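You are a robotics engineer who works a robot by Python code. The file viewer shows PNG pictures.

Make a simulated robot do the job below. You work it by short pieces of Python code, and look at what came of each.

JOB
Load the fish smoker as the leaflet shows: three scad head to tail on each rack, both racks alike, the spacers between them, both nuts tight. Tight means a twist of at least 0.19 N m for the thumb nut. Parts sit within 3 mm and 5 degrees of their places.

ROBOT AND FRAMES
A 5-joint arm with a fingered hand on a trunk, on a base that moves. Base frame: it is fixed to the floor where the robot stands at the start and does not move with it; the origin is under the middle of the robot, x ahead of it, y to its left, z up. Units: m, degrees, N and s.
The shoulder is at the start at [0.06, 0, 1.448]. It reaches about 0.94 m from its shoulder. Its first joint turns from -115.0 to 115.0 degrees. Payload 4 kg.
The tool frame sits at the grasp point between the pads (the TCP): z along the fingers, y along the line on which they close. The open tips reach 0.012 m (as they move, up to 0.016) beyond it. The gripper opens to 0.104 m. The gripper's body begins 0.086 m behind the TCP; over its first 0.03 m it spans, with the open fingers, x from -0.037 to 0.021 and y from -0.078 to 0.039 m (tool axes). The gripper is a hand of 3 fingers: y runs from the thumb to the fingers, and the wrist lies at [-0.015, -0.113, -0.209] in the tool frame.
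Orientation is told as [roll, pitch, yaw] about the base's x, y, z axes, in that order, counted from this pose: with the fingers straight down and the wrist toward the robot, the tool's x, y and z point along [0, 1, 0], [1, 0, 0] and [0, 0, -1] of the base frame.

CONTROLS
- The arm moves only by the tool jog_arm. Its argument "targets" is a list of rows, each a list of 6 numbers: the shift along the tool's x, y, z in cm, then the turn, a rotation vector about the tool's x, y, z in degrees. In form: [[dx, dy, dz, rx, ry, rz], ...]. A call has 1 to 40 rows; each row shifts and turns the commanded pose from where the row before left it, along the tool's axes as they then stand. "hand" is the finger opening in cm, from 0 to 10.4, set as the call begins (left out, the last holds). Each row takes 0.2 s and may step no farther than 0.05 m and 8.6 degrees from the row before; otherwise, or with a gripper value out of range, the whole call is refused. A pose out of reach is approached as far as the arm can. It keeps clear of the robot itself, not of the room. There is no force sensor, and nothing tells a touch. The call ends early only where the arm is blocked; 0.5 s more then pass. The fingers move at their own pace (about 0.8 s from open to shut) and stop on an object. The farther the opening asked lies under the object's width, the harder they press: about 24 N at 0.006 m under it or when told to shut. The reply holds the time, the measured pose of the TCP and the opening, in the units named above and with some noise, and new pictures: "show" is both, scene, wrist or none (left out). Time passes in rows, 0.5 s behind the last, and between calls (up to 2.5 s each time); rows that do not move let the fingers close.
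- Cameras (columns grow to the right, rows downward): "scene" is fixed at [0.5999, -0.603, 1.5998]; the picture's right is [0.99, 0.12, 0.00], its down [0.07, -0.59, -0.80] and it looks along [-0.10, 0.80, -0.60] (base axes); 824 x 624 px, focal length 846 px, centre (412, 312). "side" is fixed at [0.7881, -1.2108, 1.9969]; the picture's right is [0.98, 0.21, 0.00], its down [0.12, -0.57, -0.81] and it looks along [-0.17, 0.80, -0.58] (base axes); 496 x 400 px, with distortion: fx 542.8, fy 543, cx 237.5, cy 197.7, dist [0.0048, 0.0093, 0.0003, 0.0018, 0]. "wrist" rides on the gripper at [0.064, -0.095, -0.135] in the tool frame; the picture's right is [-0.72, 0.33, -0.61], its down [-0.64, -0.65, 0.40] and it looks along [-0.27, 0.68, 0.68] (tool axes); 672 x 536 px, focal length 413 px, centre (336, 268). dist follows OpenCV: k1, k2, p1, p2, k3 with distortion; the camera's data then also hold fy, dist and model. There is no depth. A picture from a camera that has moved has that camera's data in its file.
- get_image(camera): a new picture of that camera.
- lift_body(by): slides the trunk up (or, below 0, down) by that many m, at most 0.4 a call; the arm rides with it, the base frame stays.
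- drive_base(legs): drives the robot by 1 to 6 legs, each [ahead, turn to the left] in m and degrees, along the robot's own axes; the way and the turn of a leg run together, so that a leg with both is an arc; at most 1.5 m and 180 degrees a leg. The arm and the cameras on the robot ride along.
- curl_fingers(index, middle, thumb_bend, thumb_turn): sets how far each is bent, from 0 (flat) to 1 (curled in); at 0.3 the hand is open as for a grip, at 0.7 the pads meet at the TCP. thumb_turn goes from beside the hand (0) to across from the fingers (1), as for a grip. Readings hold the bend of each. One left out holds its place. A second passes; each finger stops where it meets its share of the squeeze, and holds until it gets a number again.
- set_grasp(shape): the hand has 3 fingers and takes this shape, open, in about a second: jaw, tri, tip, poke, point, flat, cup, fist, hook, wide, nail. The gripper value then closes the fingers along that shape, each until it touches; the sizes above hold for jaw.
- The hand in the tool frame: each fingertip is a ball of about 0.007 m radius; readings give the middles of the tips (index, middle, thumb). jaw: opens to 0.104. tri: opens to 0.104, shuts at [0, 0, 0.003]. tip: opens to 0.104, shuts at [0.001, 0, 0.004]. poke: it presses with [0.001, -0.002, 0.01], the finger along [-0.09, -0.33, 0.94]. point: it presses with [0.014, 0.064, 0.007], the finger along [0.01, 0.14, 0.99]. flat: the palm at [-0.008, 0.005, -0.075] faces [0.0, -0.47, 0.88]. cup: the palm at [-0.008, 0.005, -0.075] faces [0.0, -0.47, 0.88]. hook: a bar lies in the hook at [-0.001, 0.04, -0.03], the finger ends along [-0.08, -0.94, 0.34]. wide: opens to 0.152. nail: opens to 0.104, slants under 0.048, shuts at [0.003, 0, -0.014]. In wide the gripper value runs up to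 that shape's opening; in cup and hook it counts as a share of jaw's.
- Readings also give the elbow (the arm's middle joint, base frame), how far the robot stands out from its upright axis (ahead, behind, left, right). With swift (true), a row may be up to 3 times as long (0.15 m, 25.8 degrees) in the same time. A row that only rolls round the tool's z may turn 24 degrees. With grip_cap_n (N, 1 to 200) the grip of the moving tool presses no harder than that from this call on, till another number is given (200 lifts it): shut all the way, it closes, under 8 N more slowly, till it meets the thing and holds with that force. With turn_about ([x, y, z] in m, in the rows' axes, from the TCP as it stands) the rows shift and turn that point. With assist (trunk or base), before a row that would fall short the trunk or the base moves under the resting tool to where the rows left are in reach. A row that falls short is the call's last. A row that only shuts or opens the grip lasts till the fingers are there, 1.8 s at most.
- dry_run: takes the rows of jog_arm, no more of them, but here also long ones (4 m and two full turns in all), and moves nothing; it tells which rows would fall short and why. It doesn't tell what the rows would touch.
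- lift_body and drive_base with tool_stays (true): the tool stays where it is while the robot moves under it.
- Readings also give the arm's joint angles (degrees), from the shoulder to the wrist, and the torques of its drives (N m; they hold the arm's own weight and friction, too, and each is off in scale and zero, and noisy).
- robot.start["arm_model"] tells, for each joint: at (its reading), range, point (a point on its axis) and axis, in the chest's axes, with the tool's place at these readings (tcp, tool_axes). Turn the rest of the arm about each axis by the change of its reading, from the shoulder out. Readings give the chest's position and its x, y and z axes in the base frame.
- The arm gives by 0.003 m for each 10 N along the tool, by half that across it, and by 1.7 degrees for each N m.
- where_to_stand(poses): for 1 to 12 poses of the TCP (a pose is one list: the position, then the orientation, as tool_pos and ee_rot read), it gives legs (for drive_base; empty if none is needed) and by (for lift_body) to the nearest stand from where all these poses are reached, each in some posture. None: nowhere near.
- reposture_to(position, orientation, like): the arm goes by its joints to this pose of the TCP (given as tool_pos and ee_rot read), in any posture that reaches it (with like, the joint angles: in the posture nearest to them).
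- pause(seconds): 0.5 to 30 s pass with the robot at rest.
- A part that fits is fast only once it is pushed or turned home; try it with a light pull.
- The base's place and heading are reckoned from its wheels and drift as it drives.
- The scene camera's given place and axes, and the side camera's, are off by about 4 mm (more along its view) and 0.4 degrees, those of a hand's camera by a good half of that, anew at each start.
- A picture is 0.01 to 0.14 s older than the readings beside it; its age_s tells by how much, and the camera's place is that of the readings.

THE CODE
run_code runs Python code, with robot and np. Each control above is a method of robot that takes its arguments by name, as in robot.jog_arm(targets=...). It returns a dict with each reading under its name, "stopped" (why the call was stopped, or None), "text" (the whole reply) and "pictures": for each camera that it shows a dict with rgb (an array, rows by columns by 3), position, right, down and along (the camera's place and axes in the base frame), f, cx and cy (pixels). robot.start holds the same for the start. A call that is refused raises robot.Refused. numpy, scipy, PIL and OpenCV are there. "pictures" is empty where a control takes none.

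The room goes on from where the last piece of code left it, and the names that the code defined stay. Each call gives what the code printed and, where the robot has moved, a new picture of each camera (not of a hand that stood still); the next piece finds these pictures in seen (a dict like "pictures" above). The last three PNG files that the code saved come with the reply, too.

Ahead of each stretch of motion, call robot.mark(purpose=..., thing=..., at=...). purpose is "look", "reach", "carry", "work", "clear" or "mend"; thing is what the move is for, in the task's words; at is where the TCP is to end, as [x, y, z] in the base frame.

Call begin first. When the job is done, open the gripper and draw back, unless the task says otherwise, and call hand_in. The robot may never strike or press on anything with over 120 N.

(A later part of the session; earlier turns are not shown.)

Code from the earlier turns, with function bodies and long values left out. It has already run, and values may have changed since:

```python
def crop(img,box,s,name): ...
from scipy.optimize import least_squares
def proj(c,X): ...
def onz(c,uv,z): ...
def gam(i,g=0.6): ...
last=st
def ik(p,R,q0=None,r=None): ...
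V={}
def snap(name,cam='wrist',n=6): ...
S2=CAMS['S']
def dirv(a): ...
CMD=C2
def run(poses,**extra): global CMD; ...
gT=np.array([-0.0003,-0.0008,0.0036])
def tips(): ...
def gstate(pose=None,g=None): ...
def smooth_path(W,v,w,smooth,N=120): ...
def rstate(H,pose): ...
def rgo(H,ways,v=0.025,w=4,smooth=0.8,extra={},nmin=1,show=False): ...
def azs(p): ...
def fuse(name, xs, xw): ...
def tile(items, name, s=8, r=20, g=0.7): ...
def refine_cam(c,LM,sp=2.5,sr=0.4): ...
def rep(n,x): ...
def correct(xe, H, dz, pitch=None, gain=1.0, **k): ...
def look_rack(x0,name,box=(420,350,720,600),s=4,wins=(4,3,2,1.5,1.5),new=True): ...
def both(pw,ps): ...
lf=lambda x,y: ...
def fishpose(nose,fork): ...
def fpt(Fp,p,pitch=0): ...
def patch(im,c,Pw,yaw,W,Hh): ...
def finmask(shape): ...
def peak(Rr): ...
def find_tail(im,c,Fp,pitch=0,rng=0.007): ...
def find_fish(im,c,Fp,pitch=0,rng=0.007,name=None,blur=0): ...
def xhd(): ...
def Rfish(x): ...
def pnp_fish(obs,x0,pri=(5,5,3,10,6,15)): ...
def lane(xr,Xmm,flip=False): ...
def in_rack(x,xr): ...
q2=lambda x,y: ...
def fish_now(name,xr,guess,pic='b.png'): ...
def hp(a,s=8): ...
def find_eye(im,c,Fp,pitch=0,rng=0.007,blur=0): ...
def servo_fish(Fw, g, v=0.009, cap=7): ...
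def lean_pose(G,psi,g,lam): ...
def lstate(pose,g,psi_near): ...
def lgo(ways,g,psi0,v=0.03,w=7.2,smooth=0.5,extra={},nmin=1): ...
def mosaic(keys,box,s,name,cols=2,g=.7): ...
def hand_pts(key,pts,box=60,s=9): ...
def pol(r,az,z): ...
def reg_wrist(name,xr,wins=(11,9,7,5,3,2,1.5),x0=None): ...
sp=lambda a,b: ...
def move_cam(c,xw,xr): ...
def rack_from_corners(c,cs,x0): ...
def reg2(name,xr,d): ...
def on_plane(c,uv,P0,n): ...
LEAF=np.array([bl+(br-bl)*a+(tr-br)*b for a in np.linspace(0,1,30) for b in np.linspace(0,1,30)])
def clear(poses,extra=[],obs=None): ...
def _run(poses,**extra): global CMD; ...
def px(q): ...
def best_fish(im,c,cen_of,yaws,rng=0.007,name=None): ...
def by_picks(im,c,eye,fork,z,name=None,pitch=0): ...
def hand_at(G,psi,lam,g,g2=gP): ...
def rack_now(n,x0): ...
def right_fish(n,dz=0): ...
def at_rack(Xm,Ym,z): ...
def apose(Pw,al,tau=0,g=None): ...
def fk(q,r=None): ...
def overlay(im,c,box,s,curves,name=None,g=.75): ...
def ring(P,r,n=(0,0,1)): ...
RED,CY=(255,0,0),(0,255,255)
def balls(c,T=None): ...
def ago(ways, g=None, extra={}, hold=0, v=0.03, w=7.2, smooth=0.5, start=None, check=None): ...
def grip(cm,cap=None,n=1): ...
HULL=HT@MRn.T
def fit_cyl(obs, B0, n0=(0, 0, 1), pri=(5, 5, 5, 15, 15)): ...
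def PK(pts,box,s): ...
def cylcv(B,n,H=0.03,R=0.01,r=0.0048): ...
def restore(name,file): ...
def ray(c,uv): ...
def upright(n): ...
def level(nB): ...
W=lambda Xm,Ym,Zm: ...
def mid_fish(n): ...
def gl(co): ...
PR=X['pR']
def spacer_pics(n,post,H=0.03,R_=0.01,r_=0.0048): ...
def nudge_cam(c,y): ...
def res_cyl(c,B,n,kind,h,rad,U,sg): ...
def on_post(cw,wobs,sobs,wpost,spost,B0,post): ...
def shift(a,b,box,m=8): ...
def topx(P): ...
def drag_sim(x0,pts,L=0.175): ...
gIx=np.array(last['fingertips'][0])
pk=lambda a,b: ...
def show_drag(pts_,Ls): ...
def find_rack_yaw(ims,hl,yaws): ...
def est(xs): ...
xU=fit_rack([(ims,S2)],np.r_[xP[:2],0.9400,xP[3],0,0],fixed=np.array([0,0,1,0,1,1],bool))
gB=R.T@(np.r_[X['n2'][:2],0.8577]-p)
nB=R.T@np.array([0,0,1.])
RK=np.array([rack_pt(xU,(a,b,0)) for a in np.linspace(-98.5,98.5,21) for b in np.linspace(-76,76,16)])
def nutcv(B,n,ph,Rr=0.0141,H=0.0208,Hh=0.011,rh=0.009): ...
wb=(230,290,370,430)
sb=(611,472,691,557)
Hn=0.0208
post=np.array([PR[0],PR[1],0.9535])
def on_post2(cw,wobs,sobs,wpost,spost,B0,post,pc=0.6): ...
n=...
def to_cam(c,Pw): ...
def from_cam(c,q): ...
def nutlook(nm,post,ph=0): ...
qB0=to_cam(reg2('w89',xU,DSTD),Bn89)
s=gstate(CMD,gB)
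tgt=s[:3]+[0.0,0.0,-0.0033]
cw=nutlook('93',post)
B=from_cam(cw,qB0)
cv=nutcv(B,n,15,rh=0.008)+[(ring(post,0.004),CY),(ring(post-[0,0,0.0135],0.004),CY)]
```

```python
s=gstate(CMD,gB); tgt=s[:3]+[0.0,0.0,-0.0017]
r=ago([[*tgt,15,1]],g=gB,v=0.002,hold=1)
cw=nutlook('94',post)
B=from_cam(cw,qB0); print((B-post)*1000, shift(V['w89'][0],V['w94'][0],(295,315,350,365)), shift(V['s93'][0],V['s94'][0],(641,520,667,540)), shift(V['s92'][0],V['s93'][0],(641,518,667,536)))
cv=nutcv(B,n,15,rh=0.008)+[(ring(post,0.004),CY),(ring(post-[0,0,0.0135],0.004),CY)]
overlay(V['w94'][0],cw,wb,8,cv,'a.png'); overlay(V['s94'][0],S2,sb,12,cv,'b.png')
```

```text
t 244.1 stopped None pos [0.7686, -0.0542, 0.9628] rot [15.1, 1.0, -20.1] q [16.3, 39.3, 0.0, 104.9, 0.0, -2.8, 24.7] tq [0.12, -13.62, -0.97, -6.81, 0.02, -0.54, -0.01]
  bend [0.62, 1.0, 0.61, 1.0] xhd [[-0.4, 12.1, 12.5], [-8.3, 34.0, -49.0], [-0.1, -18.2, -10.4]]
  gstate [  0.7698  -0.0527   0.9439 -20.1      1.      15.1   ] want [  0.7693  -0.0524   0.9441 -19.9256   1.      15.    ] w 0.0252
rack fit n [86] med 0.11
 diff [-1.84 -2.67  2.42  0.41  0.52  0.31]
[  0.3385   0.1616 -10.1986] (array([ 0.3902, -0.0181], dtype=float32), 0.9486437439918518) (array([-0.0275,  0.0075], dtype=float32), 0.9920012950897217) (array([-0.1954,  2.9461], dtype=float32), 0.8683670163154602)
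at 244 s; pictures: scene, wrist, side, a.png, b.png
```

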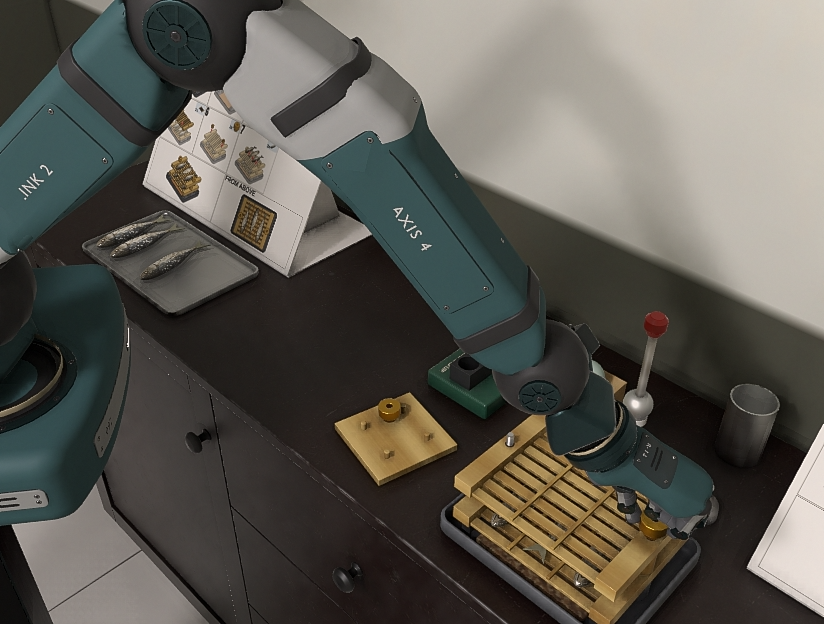

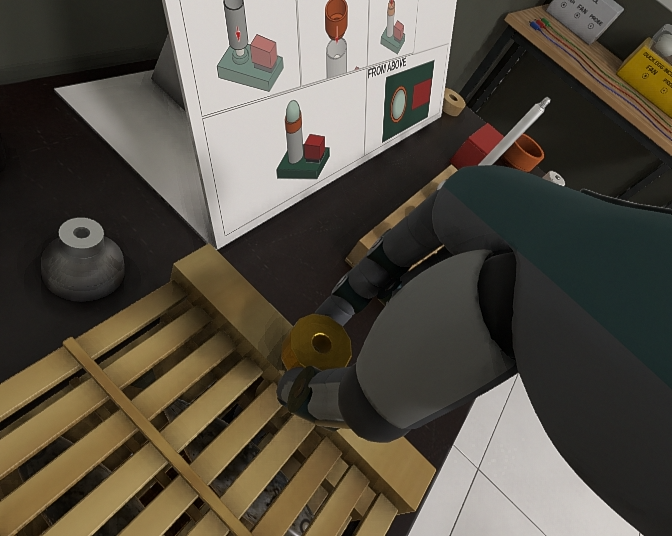

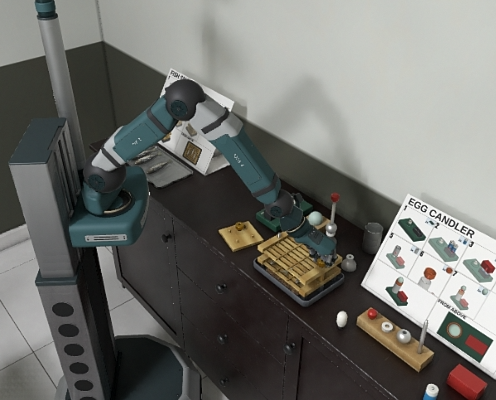

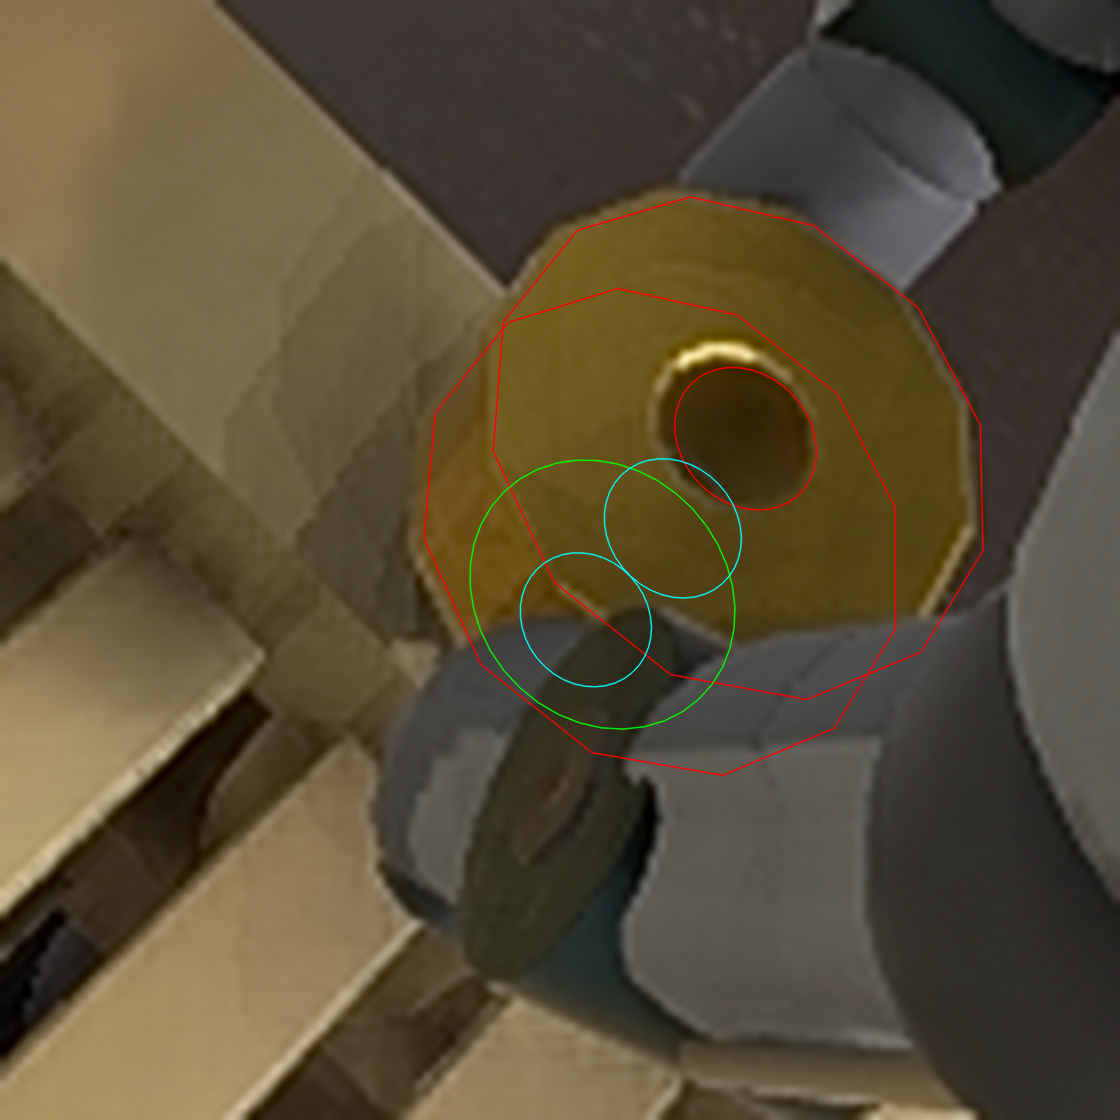

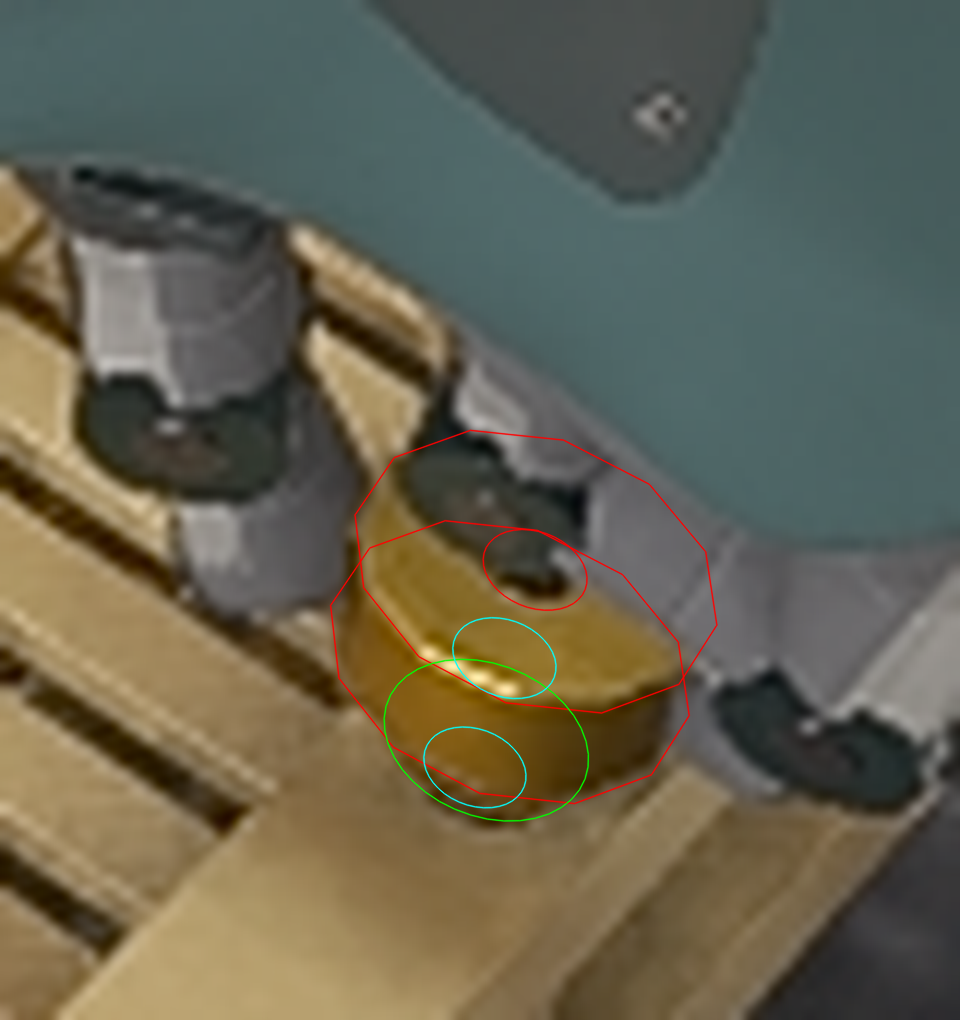

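```python
print(gT,gIx)
gN=gB+nB*0.0152; print(gN, gstate(CMD,gN), gstate(None,gN))
Pn=gstate(CMD,gN)[:3]
for al in [-45,-40,-30,-15,0,15,25,35,40,45]:
    ps=apose(Pn,al,1,gN); q=ik(*ps) if True else None
    print(al, gstate(ps,gN)[3].round(1), clear([ps],obs=dict(rk=RK,leaf=LEAF)), np.round(q[0] if isinstance(q,tuple) else q,1))
print(last['fingertips']); print(HULL.shape)
```

```text
[-0.0003 -0.0008  0.0036] [0.0002 0.0241 0.0042]
[0.0007 0.0007 0.004 ] [  0.7693  -0.0524   0.9593 -19.9256   1.      15.    ] [  0.7698  -0.0528   0.9591 -20.1      1.      15.1   ]
-45 48.1 {'rk': (np.float64(15.5), 0), 'leaf': (np.float64(580.8), 0)} [ 11.2  39.9   0.  114.4   0.  -29.2 -59.8]
-40 45.2 {'rk': (np.float64(15.0), 0), 'leaf': (np.float64(580.3), 0)} [ 11.5  39.3   0.  112.4   0.  -23.2 -55.2]
-30 37.7 {'rk': (np.float64(14.2), 0), 'leaf': (np.float64(580.8), 0)} [ 12.1  39.    0.  108.    0.  -12.4 -44.6]
-15 21.7 {'rk': (np.float64(13.4), 0), 'leaf': (np.float64(587.6), 0)} [ 13.4  39.7   0.  102.3   0.   -0.5 -24.5]
0 0.7 {'rk': (np.float64(13.0), 0), 'leaf': (np.float64(606.0), 0)} [ 15.   40.1   0.  100.7   0.    3.2   0. ]
15 -19.9 {'rk': (np.float64(13.0), 0), 'leaf': (np.float64(623.4), 0)} [ 16.3  39.5   0.  104.7   0.   -2.7  24.5]
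25 -30.9 {'rk': (np.float64(13.2), 0), 'leaf': (np.float64(627.7), 0)} [ 16.8  39.2   0.  109.1   0.  -11.   38.5]
35 -39.2 {'rk': (np.float64(13.7), 0), 'leaf': (np.float64(628.7), 0)} [ 17.1  39.9   0.  113.4   0.  -21.7  50.1]
40 -42.5 {'rk': (np.float64(14.0), 0), 'leaf': (np.float64(628.1), 0)} [ 17.2  40.7   0.  115.4   0.  -27.6  55.2]
45 -45.2 {'rk': (np.float64(14.3), 0), 'leaf': (np.float64(621.0), 0)} [ 17.2  41.9   0.  117.    0.  -33.8  59.8]
[[-0.0004, 0.0172, 0.0027], [-0.0083, -0.0024, -0.0596], [-0.0001, -0.0208, 0.0027]]
(18, 3)
at 244 s; pictures: none, as the robot has not moved
```

```python
gN=np.array([-0.0002,-0.0018,0.0027]); Pn=gstate(CMD,gN)[:3]; print(Pn)
robot.mark(purpose='work',thing='start the right thumb nut on its thread',at=list(map(float,apose(Pn,38,1,gN)[0])))
r=ago([[*Pn,38,1]],g=gN,w=7.5)
im,c=snap('w95'); ims,_=snap('s95','scene',8)
print(shift(V['s94'][0],V['s95'][0],(641,526,667,541)))
crop(gam(V['w95'][0],0.7),wb,8,'a.png'); crop(gam(V['s95'][0],0.7),sb,12,'b.png')
```

```text
[ 0.7665 -0.0527  0.9604]
t 245.4 stopped None pos [0.7654, -0.0544, 0.9635] rot [37.7, 1.0, -41.0] q [17.2, 40.0, 0.0, 114.7, 0.0, -24.6, 53.0] tq [0.97, -12.61, -0.7, -5.46, 0.04, -0.78, -0.04]
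  bend [0.62, 1.0, 0.61, 1.0] xhd [[-0.4, 12.1, 12.5], [-8.3, 34.0, -49.0], [-1.3, -17.8, -9.4]]
  gstate [  0.765   -0.0521   0.9613 -41.       1.      37.7   ] want [  0.7665  -0.0527   0.9604 -41.3036   1.      38.    ] w 0.0247
(array([4.0301, 4.0424], dtype=float32), 0.4342982769012451)
at 245 s; pictures: scene, wrist, side, a.png, b.png
```

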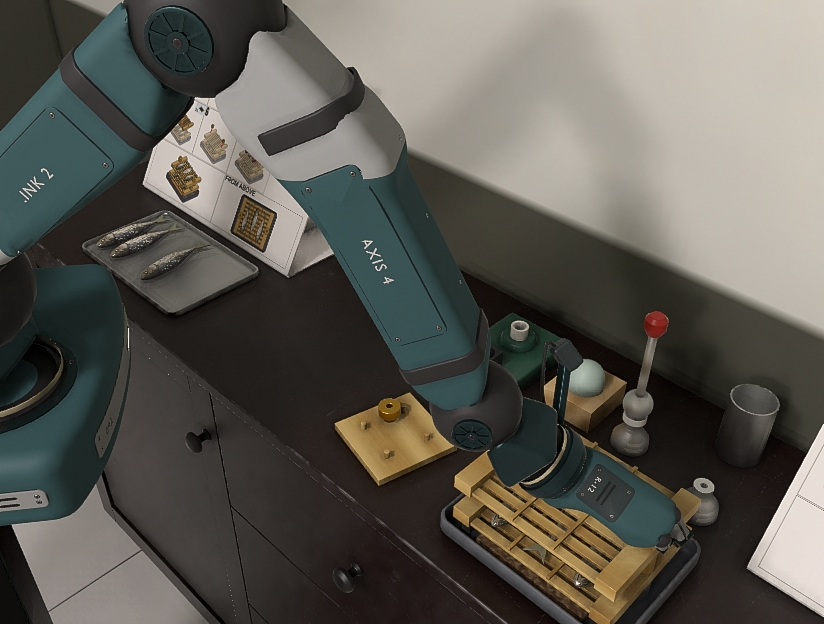

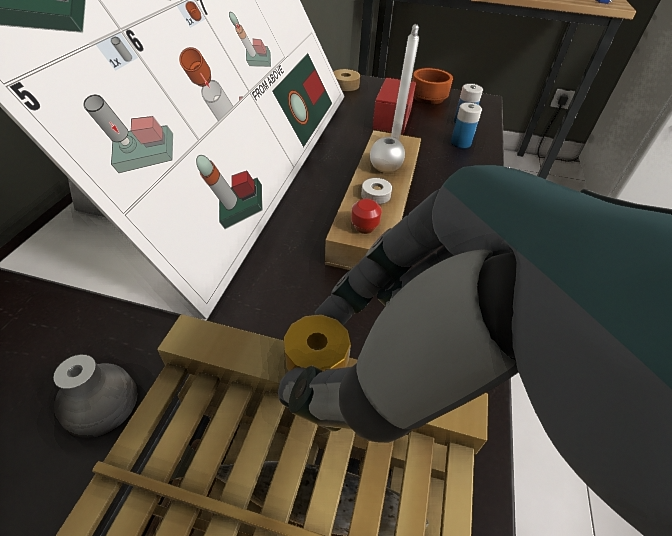

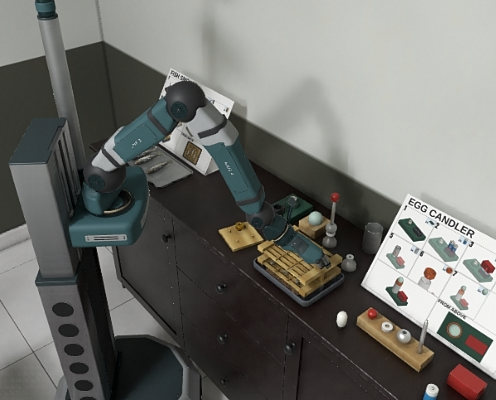

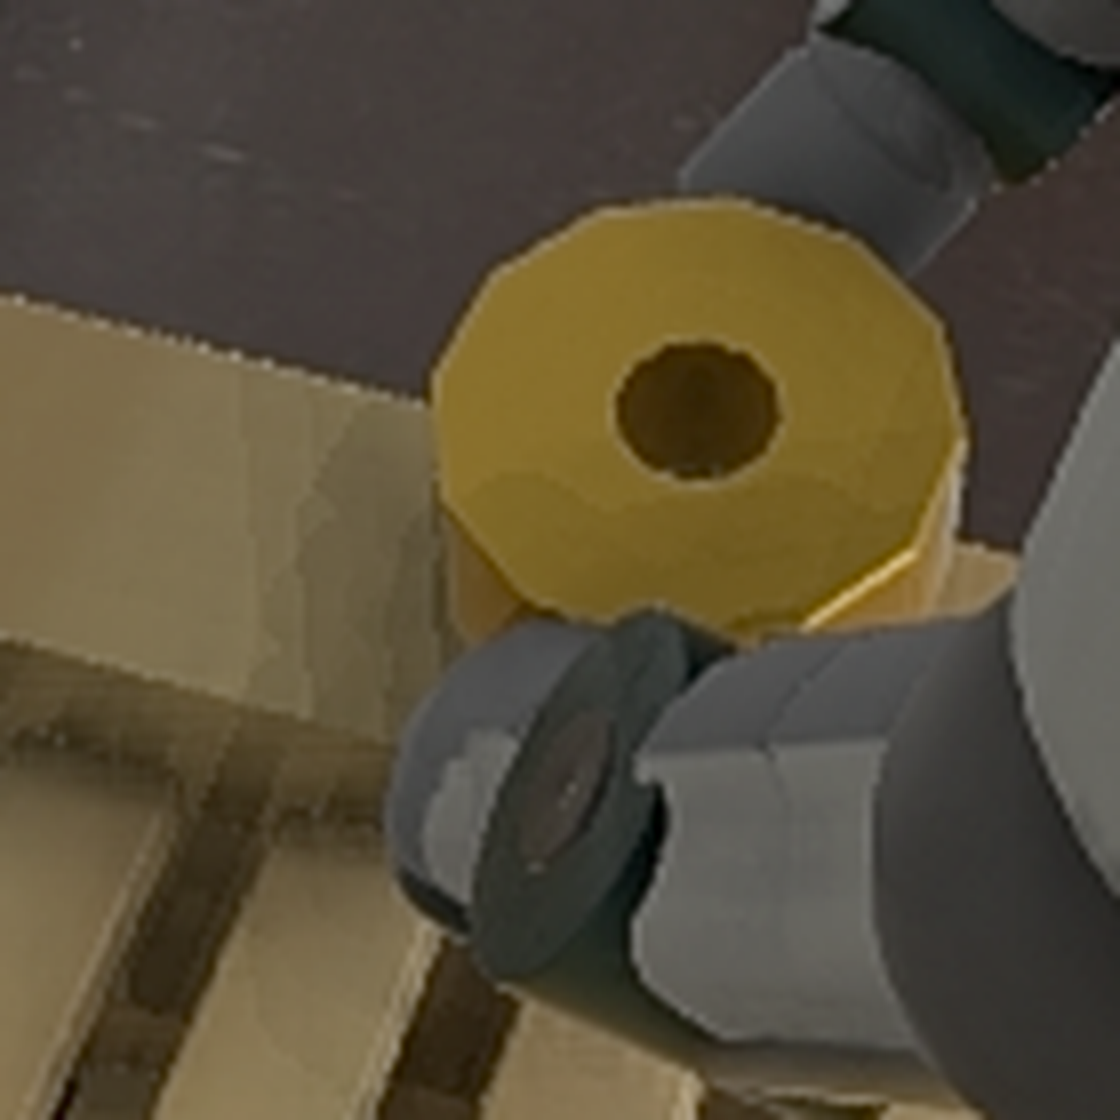

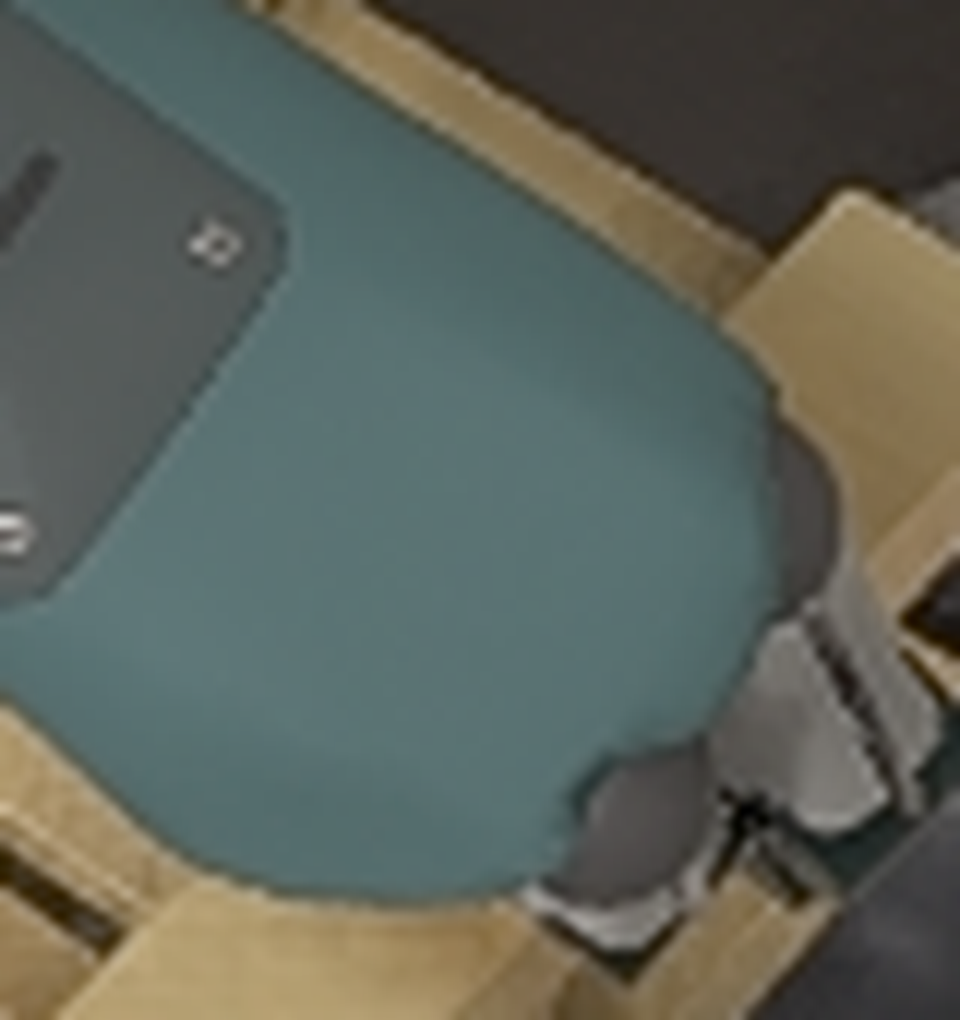

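```python
DN=np.array([-0.0018,-0.0027,0.0022,0.4,0.45,0.33])
CW={}
CW['w94']=reg2('w94',xU,DN); CW['w95']=reg2('w95',xU,DN)
def nut_corners(c,uvs,post,z0=0.9645):
    def f(y):
        Q=np.array([onz(c,u,y[2]) for u in uvs])[:,:2]-y[:2]; a=np.degrees(np.arctan2(Q[:,1],Q[:,0])); k=np.round((a-y[3])/30); t=np.radians(y[3]+30*k)
        return np.r_[((Q-0.014*np.c_[np.cos(t),np.sin(t)])*1000/0.25).ravel(),(y[:2]-post[:2])*1000/0.4]
    s=min((least_squares(f,[post[0],post[1],z0,ph],x_scale=[1e-3,1e-3,1e-3,1]) for ph in (0,10,20)),key=lambda s:s.cost)
    print('rms',np.sqrt(2*s.cost/len(s.fun)).round(2),'off',((s.x[:2]-post[:2])*1000).round(2),'top z',s.x[2].round(4),'phase',(s.x[3]%30).round(1)); return s.x
nut_corners(CW['w94'],PK([(488,325),(560,230),(672,188),(790,207),(902,290),(965,402),(973,530),(545,568),(490,455)],wb,8),post)
nut_corners(CW['w95'],PK([(432,385),(490,277),(597,208),(730,197),(857,237),(938,320),(965,440),(918,550),(803,628),(518,595),(443,500)],wb,8),post)
```

```text
rack fit n [86] med 0.11
 diff [-1.84 -2.67  2.42  0.41  0.52  0.31]
rack fit n [69] med 0.14
 diff [-2.17 -3.12  0.79  0.21  0.53  0.52]
rms 1.07 off [0.86 0.92] top z 0.9644 phase 17.6
rms 0.92 off [0.5  1.23] top z 0.9649 phase 2.2
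at 245 s; pictures: none, as the robot has not moved
```

```python
r=grip(3.3,200)
gIx=np.array(r['fingertips'][0]); print(gIx)
s=gstate(CMD,gIx); print(s)
Cn=np.array([0.7665,-0.0527]); a0=-35
L=np.r_[Cn+0.0093*dirv(a0)[:2],0.9765]
ways=[[s[0]+0.0005,s[1]+0.002,0.9745,32,5],[*(0.5*(s[:2]+L[:2])+[0.002,0.002]),0.9795,22,12],[*L,15,16]]
ps=ago(ways,g=gIx,v=0.012,w=7.5,check=[])
T=np.array(r['fingertips'])
def nutd(P,C,zt=0.9666):
    rr=np.linalg.norm(P[:2]-C)-0.0141; dz=P[2]-zt
    return (np.hypot(max(rr,0),max(dz,0))-0.007)*1000
for p,R in ps: print(gstate((p,R),gIx).round(4), round(nutd(p+R@T[0],Cn),1), round(nutd(p+R@T[2],Cn),1))
```

```text
t 246.7 stopped None pos [0.7653, -0.0545, 0.9634] rot [37.6, 1.0, -41.4] q [17.2, 40.0, 0.0, 114.7, 0.0, -24.7, 53.1] tq [0.29, -13.07, -0.55, -5.83, 0.05, -0.85, -0.03]
  bend [0.57, 0.94, 0.57, 1.0] xhd [[0.2, 16.6, 17.5], [-8.4, 26.6, -41.4], [0.1, -21.1, -11.7]]
  width 0.0347 [[0.2, 23.8, 4.0], [-8.4, -3.7, -49.1], [0.1, -23.9, 3.3]]
[0.0002 0.0238 0.004 ]
[  0.7865  -0.0687   0.9592 -41.3036   1.      38.    ]
5 {'leaf': (np.float64(635.6), 0), 'rod': (np.float64(187.5), 4), 'posts': (np.float64(11.4), 0)}
[  0.7867  -0.0676   0.9672 -40.3043   3.2063  34.6997] 4.0 2.3
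[  0.7856  -0.0653   0.9752 -38.5171   6.8335  29.3922] 5.3 11.2
[  0.7826  -0.0623   0.9781 -36.1266  10.7693  23.647 ] 5.4 18.2
[  0.7782  -0.0598   0.9778 -33.0581  13.9047  18.612 ] 4.2 22.7
[  0.7741  -0.058    0.9765 -29.9719  16.      15.    ] 2.9 25.5
at 247 s; pictures: scene, wrist, side
```

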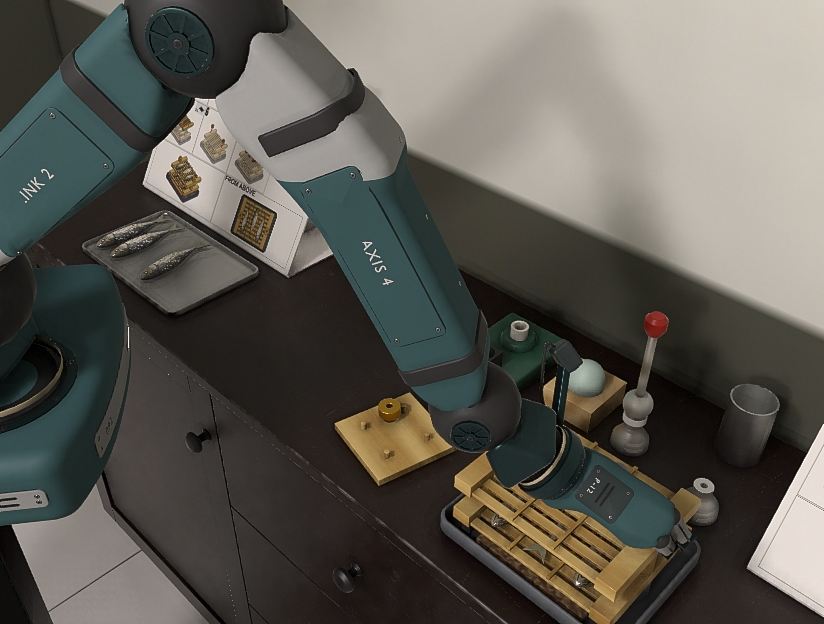

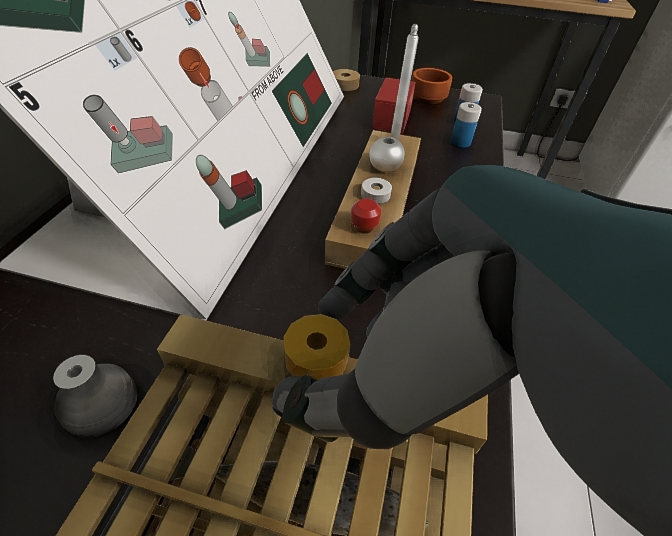

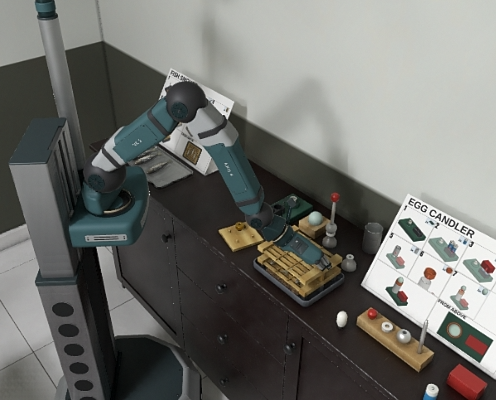

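```python
ways=[[s[0]+0.0005,s[1]+0.002,0.9745,31,5],[*(0.5*(s[:2]+L[:2])+[0.002,0.002]),0.9795,14,11],[*L,0,15]]
ps=ago(ways,g=gIx,v=0.012,w=7.8,check=[])
for p,R in ps: print(round(nutd(p+R@T[0],Cn),1), round(nutd(p+R@T[2],Cn),1),end=' | ')
robot.mark(purpose='reach',thing='top of the right thumb nut, to spin it down',at=list(map(float,ps[-1][0])))
r=ago(ways,g=gIx,v=0.012,w=7.8)
im,c=snap('w96'); ims,_=snap('s96','scene',8)
CW['w96']=reg2('w96',xU,DN)
u,v=proj(CW['w96'],np.r_[PR[:2],0.9645]); wb2=(int(u-70),int(v-70),int(u+70),int(v+70)); print(wb2)
crop(gam(V['w96'][0],0.7),wb2,8,'a.png'); crop(gam(V['s96'][0],0.7),sb,12,'b.png')
```

```text
9 {'leaf': (np.float64(627.9), 8), 'rod': (np.float64(175.0), 7), 'posts': (np.float64(11.1), 0)}
4.0 2.1 | 5.3 9.1 | 5.7 13.8 | 5.8 17.5 | 5.5 20.2 | 4.7 22.2 | 4.0 23.9 | 3.4 25.4 | 2.9 26.6 | t 249.0 stopped None pos [0.7518, -0.0588, 0.9856] rot [0.0, 15.0, 0.3] q [15.5, 40.1, 0.0, 91.6, 0.0, 26.3, 0.0] tq [-0.28, -13.92, -0.6, -8.0, 0.05, -0.33, -0.01]
  bend [0.57, 0.93, 0.57, 1.0] xhd [[0.2, 16.6, 17.5], [-8.4, 26.1, -40.6], [0.1, -21.1, -11.7]]
  gstate [ 0.7738 -0.0585  0.9756  0.3    15.     -0.    ] want [ 0.7741 -0.058   0.9765  0.2444 15.     -0.    ] w 0.0349
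rack fit n [115] med 0.09
 diff [-1.05 -1.93  2.18  0.21  0.39  0.19]
(239, 247, 379, 387)
at 249 s; pictures: scene, wrist, side, a.png, b.png
```

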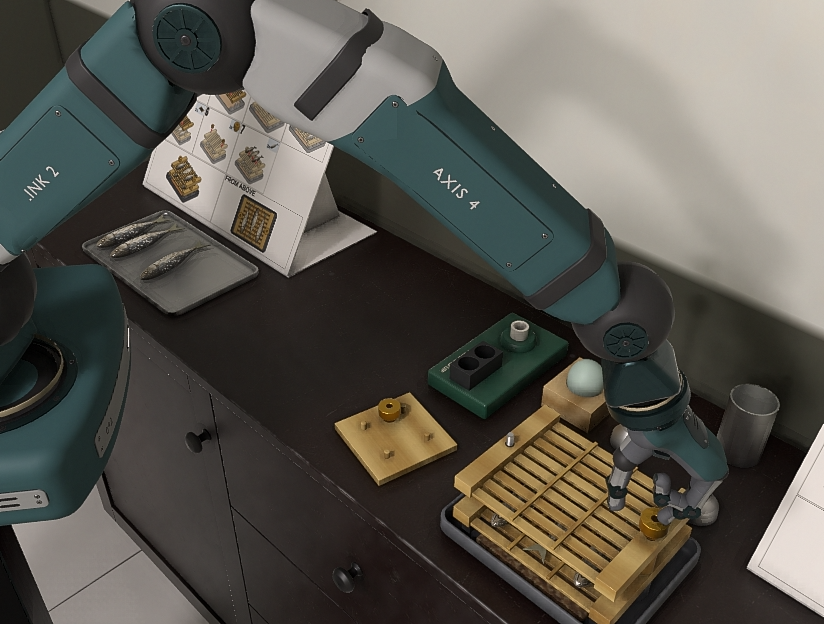

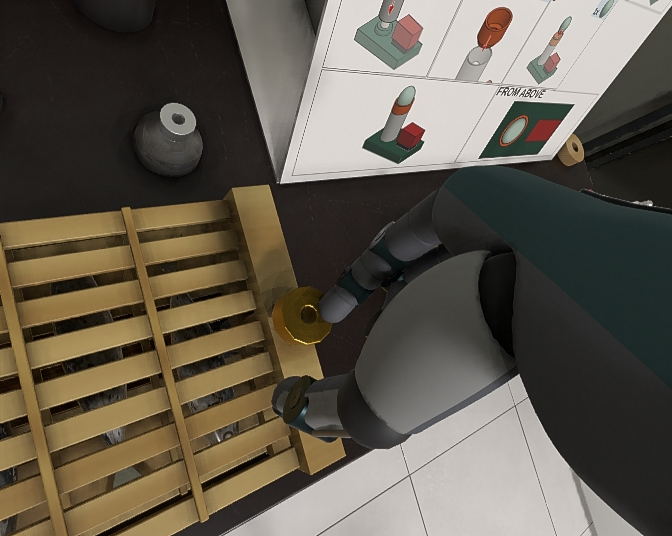

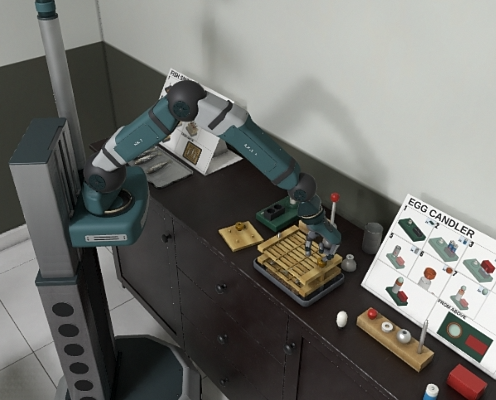

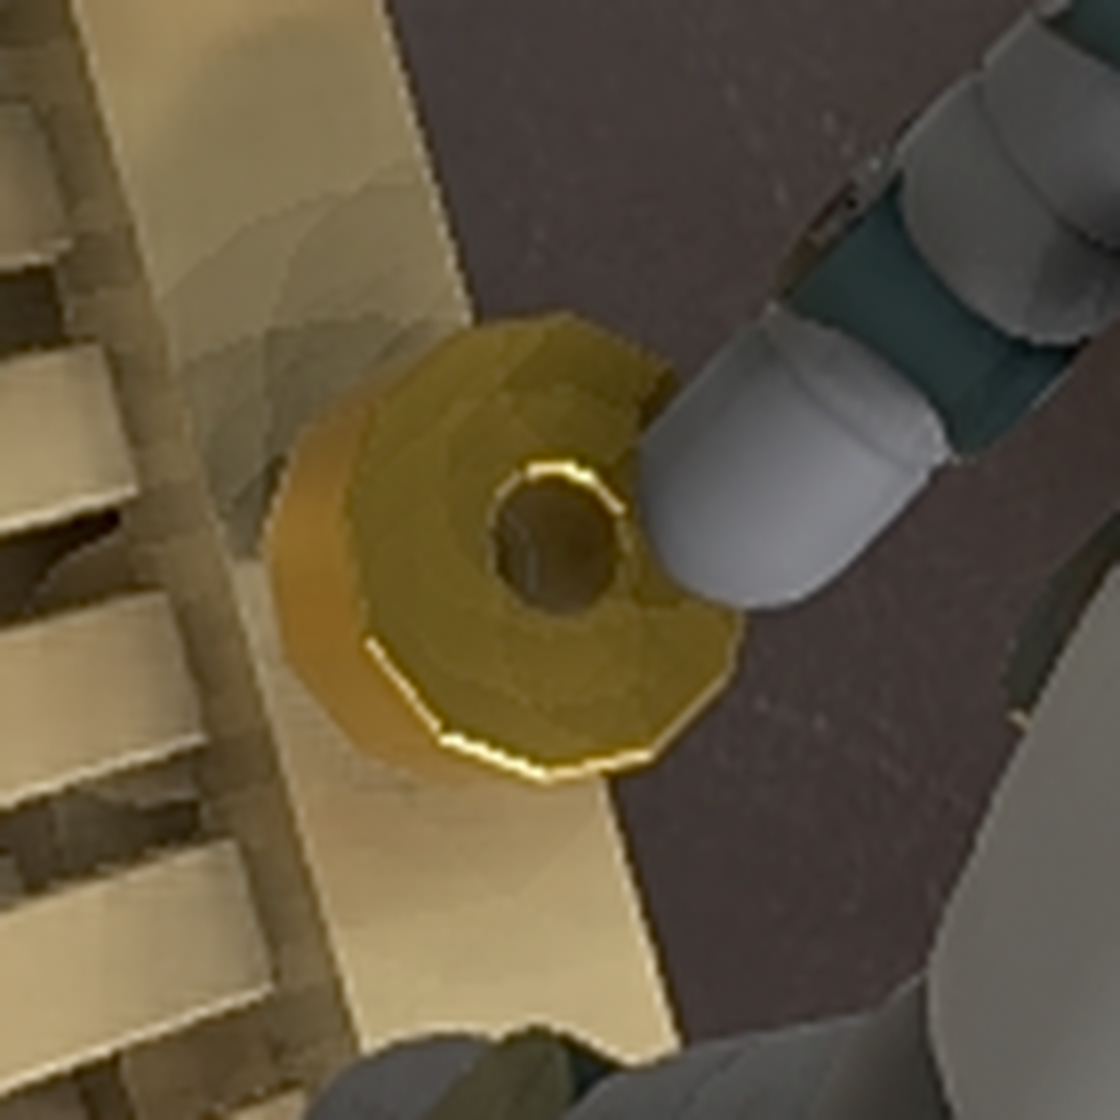

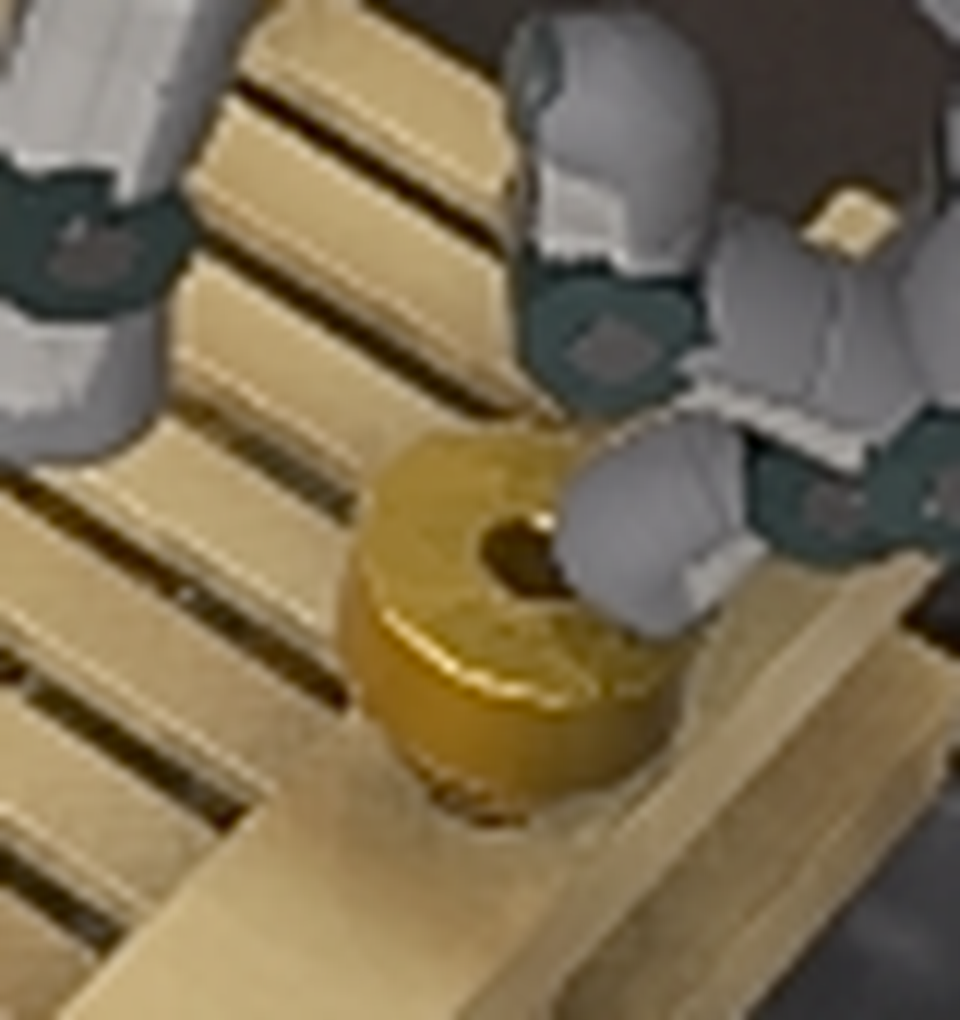

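```python
def tri2(obs):
    A=np.zeros((3,3)); b=np.zeros(3)
    for c,uv in obs:
        o,d=ray(c,uv); d=d/np.linalg.norm(d); M=np.eye(3)-np.outer(d,d); A+=M; b+=M@o
    return np.linalg.solve(A,b)
c=CW['w96']
Tip=tri2([(c,PK([(756,490)],wb2,8)[0]),(S2,PK([(643,545)],sb,12)[0])]); Hole=tri2([(c,PK([(558,540)],wb2,8)[0]),(S2,PK([(533,556)],sb,12)[0])])
print(Tip,Hole,(Tip-Hole)*1000, 118/8*np.linalg.norm(Tip-c['position'])/413)
x96=nut_corners(c,PK([(568,313),(460,333),(375,408),(368,640),(440,738),(543,782),(652,760),(733,675)],wb2,8),post)
overlay(V['w96'][0],c,wb2,8,nutcv(np.r_[x96[:2],x96[2]-Hn],[0,0,1],x96[3],Rr=0.014,rh=0.008)+[(ring(Tip,0.007,c['along']),CY)],'a.png')
overlay(V['s96'][0],S2,sb,12,nutcv(np.r_[x96[:2],x96[2]-Hn],[0,0,1],x96[3],Rr=0.014,rh=0.008)+[(ring(Tip,0.007,S2['along']),CY)],'b.png')
```

```text
[ 0.775  -0.0598  0.9738] [ 0.7686 -0.0542  0.9647] [ 6.4054 -5.5853  9.0906] 0.006944805992847307
rms 0.95 off [0.76 0.81] top z 0.9642 phase 1.9
at 249 s; pictures: a.png, b.png
```

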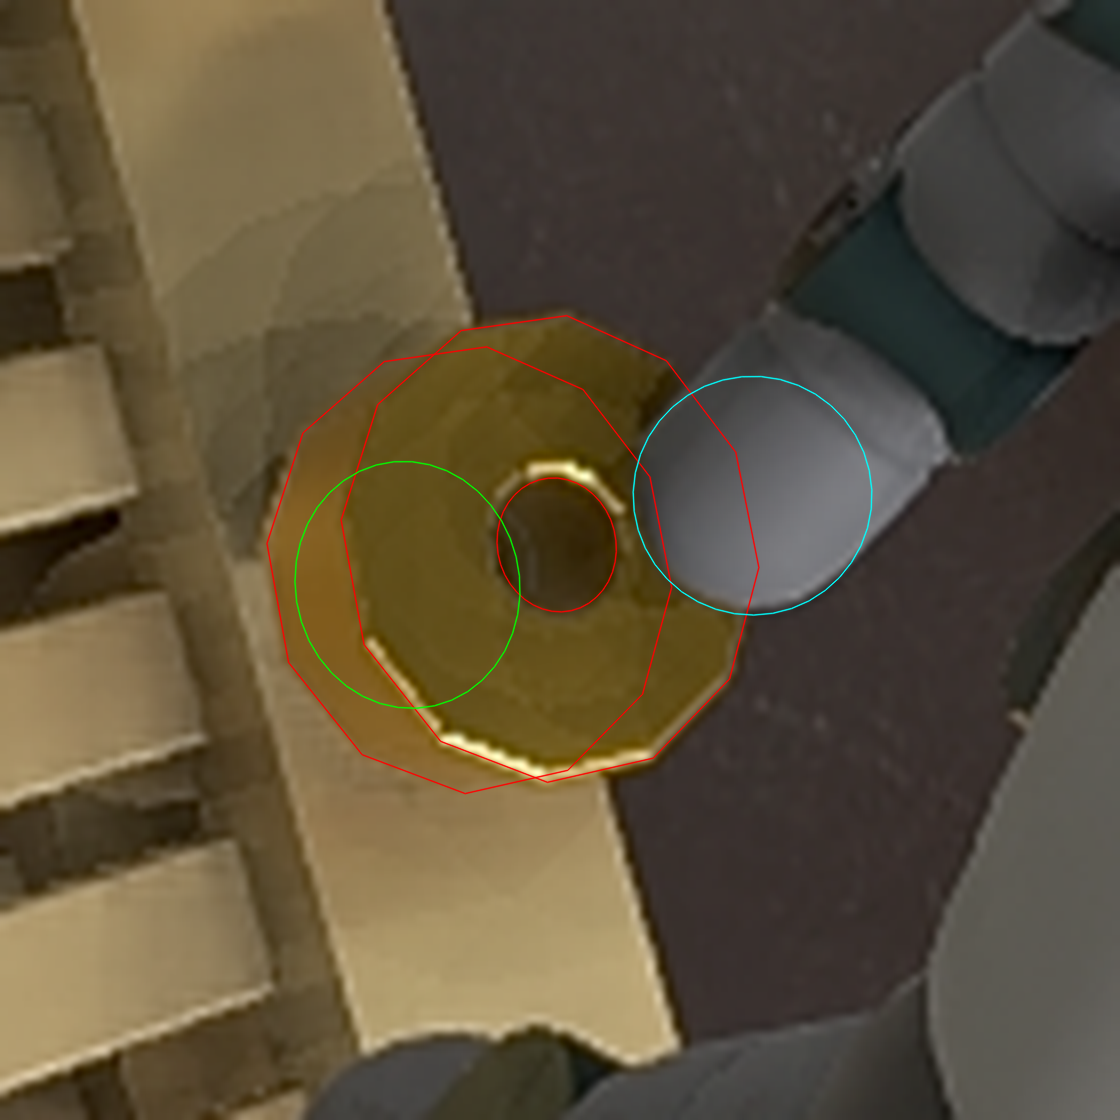

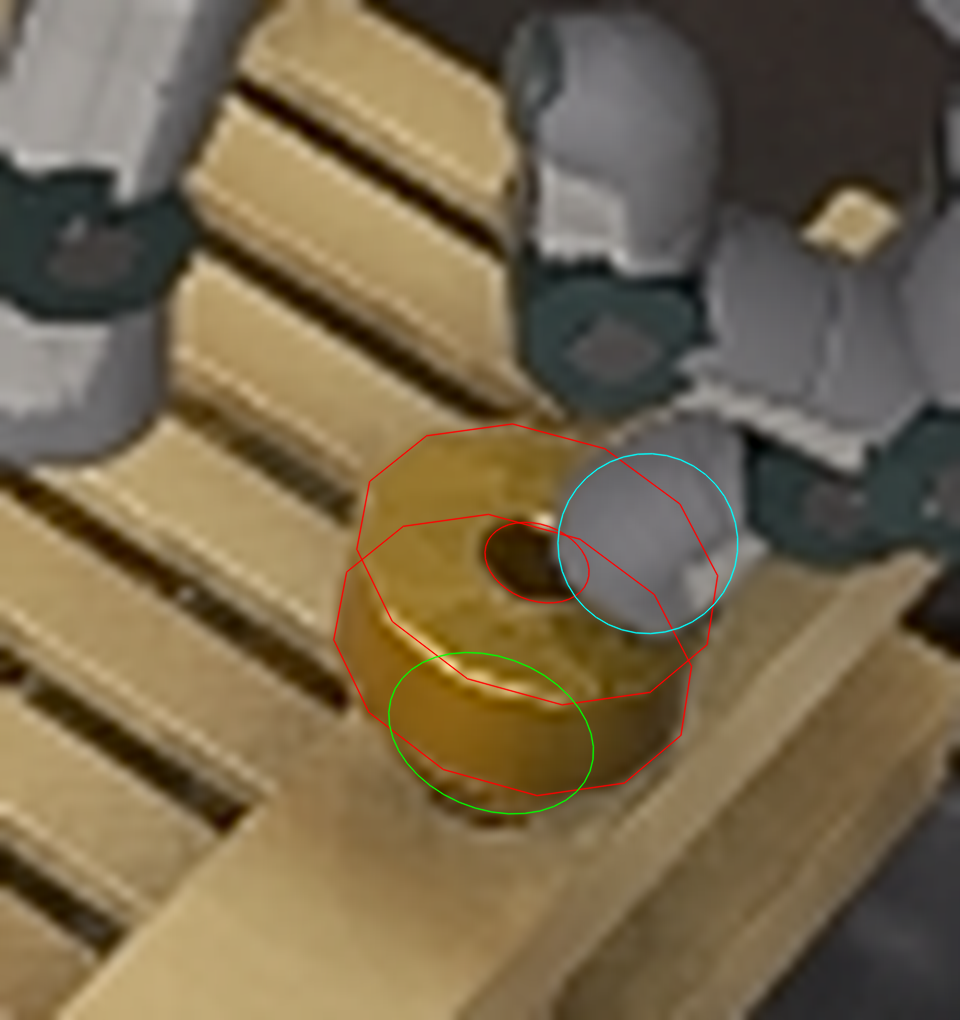

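```python
Cn=np.array([0.7677,-0.0524])
def crank(C,a0,a1,z0,z1,rad=0.01,step=30,al=0,tau=15,lead=True):
    n=int(np.ceil(abs(a1-a0)/step)); ps=[]
    if lead: ps.append(apose(np.r_[C+rad*0.95*dirv(a0)[:2],z0],al,tau,gIx))
    for k in range(1,n+1):
        t=k/n; ps.append(apose(np.r_[C+rad*dirv(a0+(a1-a0)*t)[:2],z0+(z1-z0)*t],al,tau,gIx))
    return ps
ps=crank(Cn,-41,-41-360,0.9720,0.9714)
robot.mark(purpose='work',thing='spin the right thumb nut down with the fingertip',at=list(map(float,ps[-1][0])))
r=run(ps); print(gstate(None,gIx).round(4), r['fingertips'])
im,c=snap('w97'); ims,_=snap('s97','scene',8)
CW['w97']=reg2('w97',xU,DN)
print(shift(V['s96'][0],V['s97'][0],(639,520,668,538)))
crop(gam(V['w97'][0],0.7),wb2,8,'a.png'); crop(gam(V['s97'][0],0.7),sb,12,'b.png')
```

```text
t 252.1 stopped None pos [0.7538, -0.0575, 0.9827] rot [0.0, 15.0, 0.3] q [15.3, 40.7, 0.0, 91.1, 0.0, 26.2, 0.1] tq [1.89, -12.2, -0.49, -5.96, 0.05, -0.29, -0.09]
  bend [0.6, 0.93, 0.57, 1.0] xhd [[1.2, 13.4, 15.5], [-8.4, 26.1, -40.6], [0.1, -21.1, -11.7]]
[ 0.7758 -0.0572  0.9727  0.3    15.     -0.    ] [[0.0012, 0.02, 0.0043], [-0.0084, -0.0036, -0.0481], [0.0001, -0.0239, 0.0033]]
rack fit n [20] med 0.07
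 diff [-16.11   1.01  22.47   3.84  -7.34  19.88]
(array([-0.2068, -4.8712], dtype=float32), 0.7036359906196594)
at 252 s; pictures: scene, wrist, side, a.png, b.png
```

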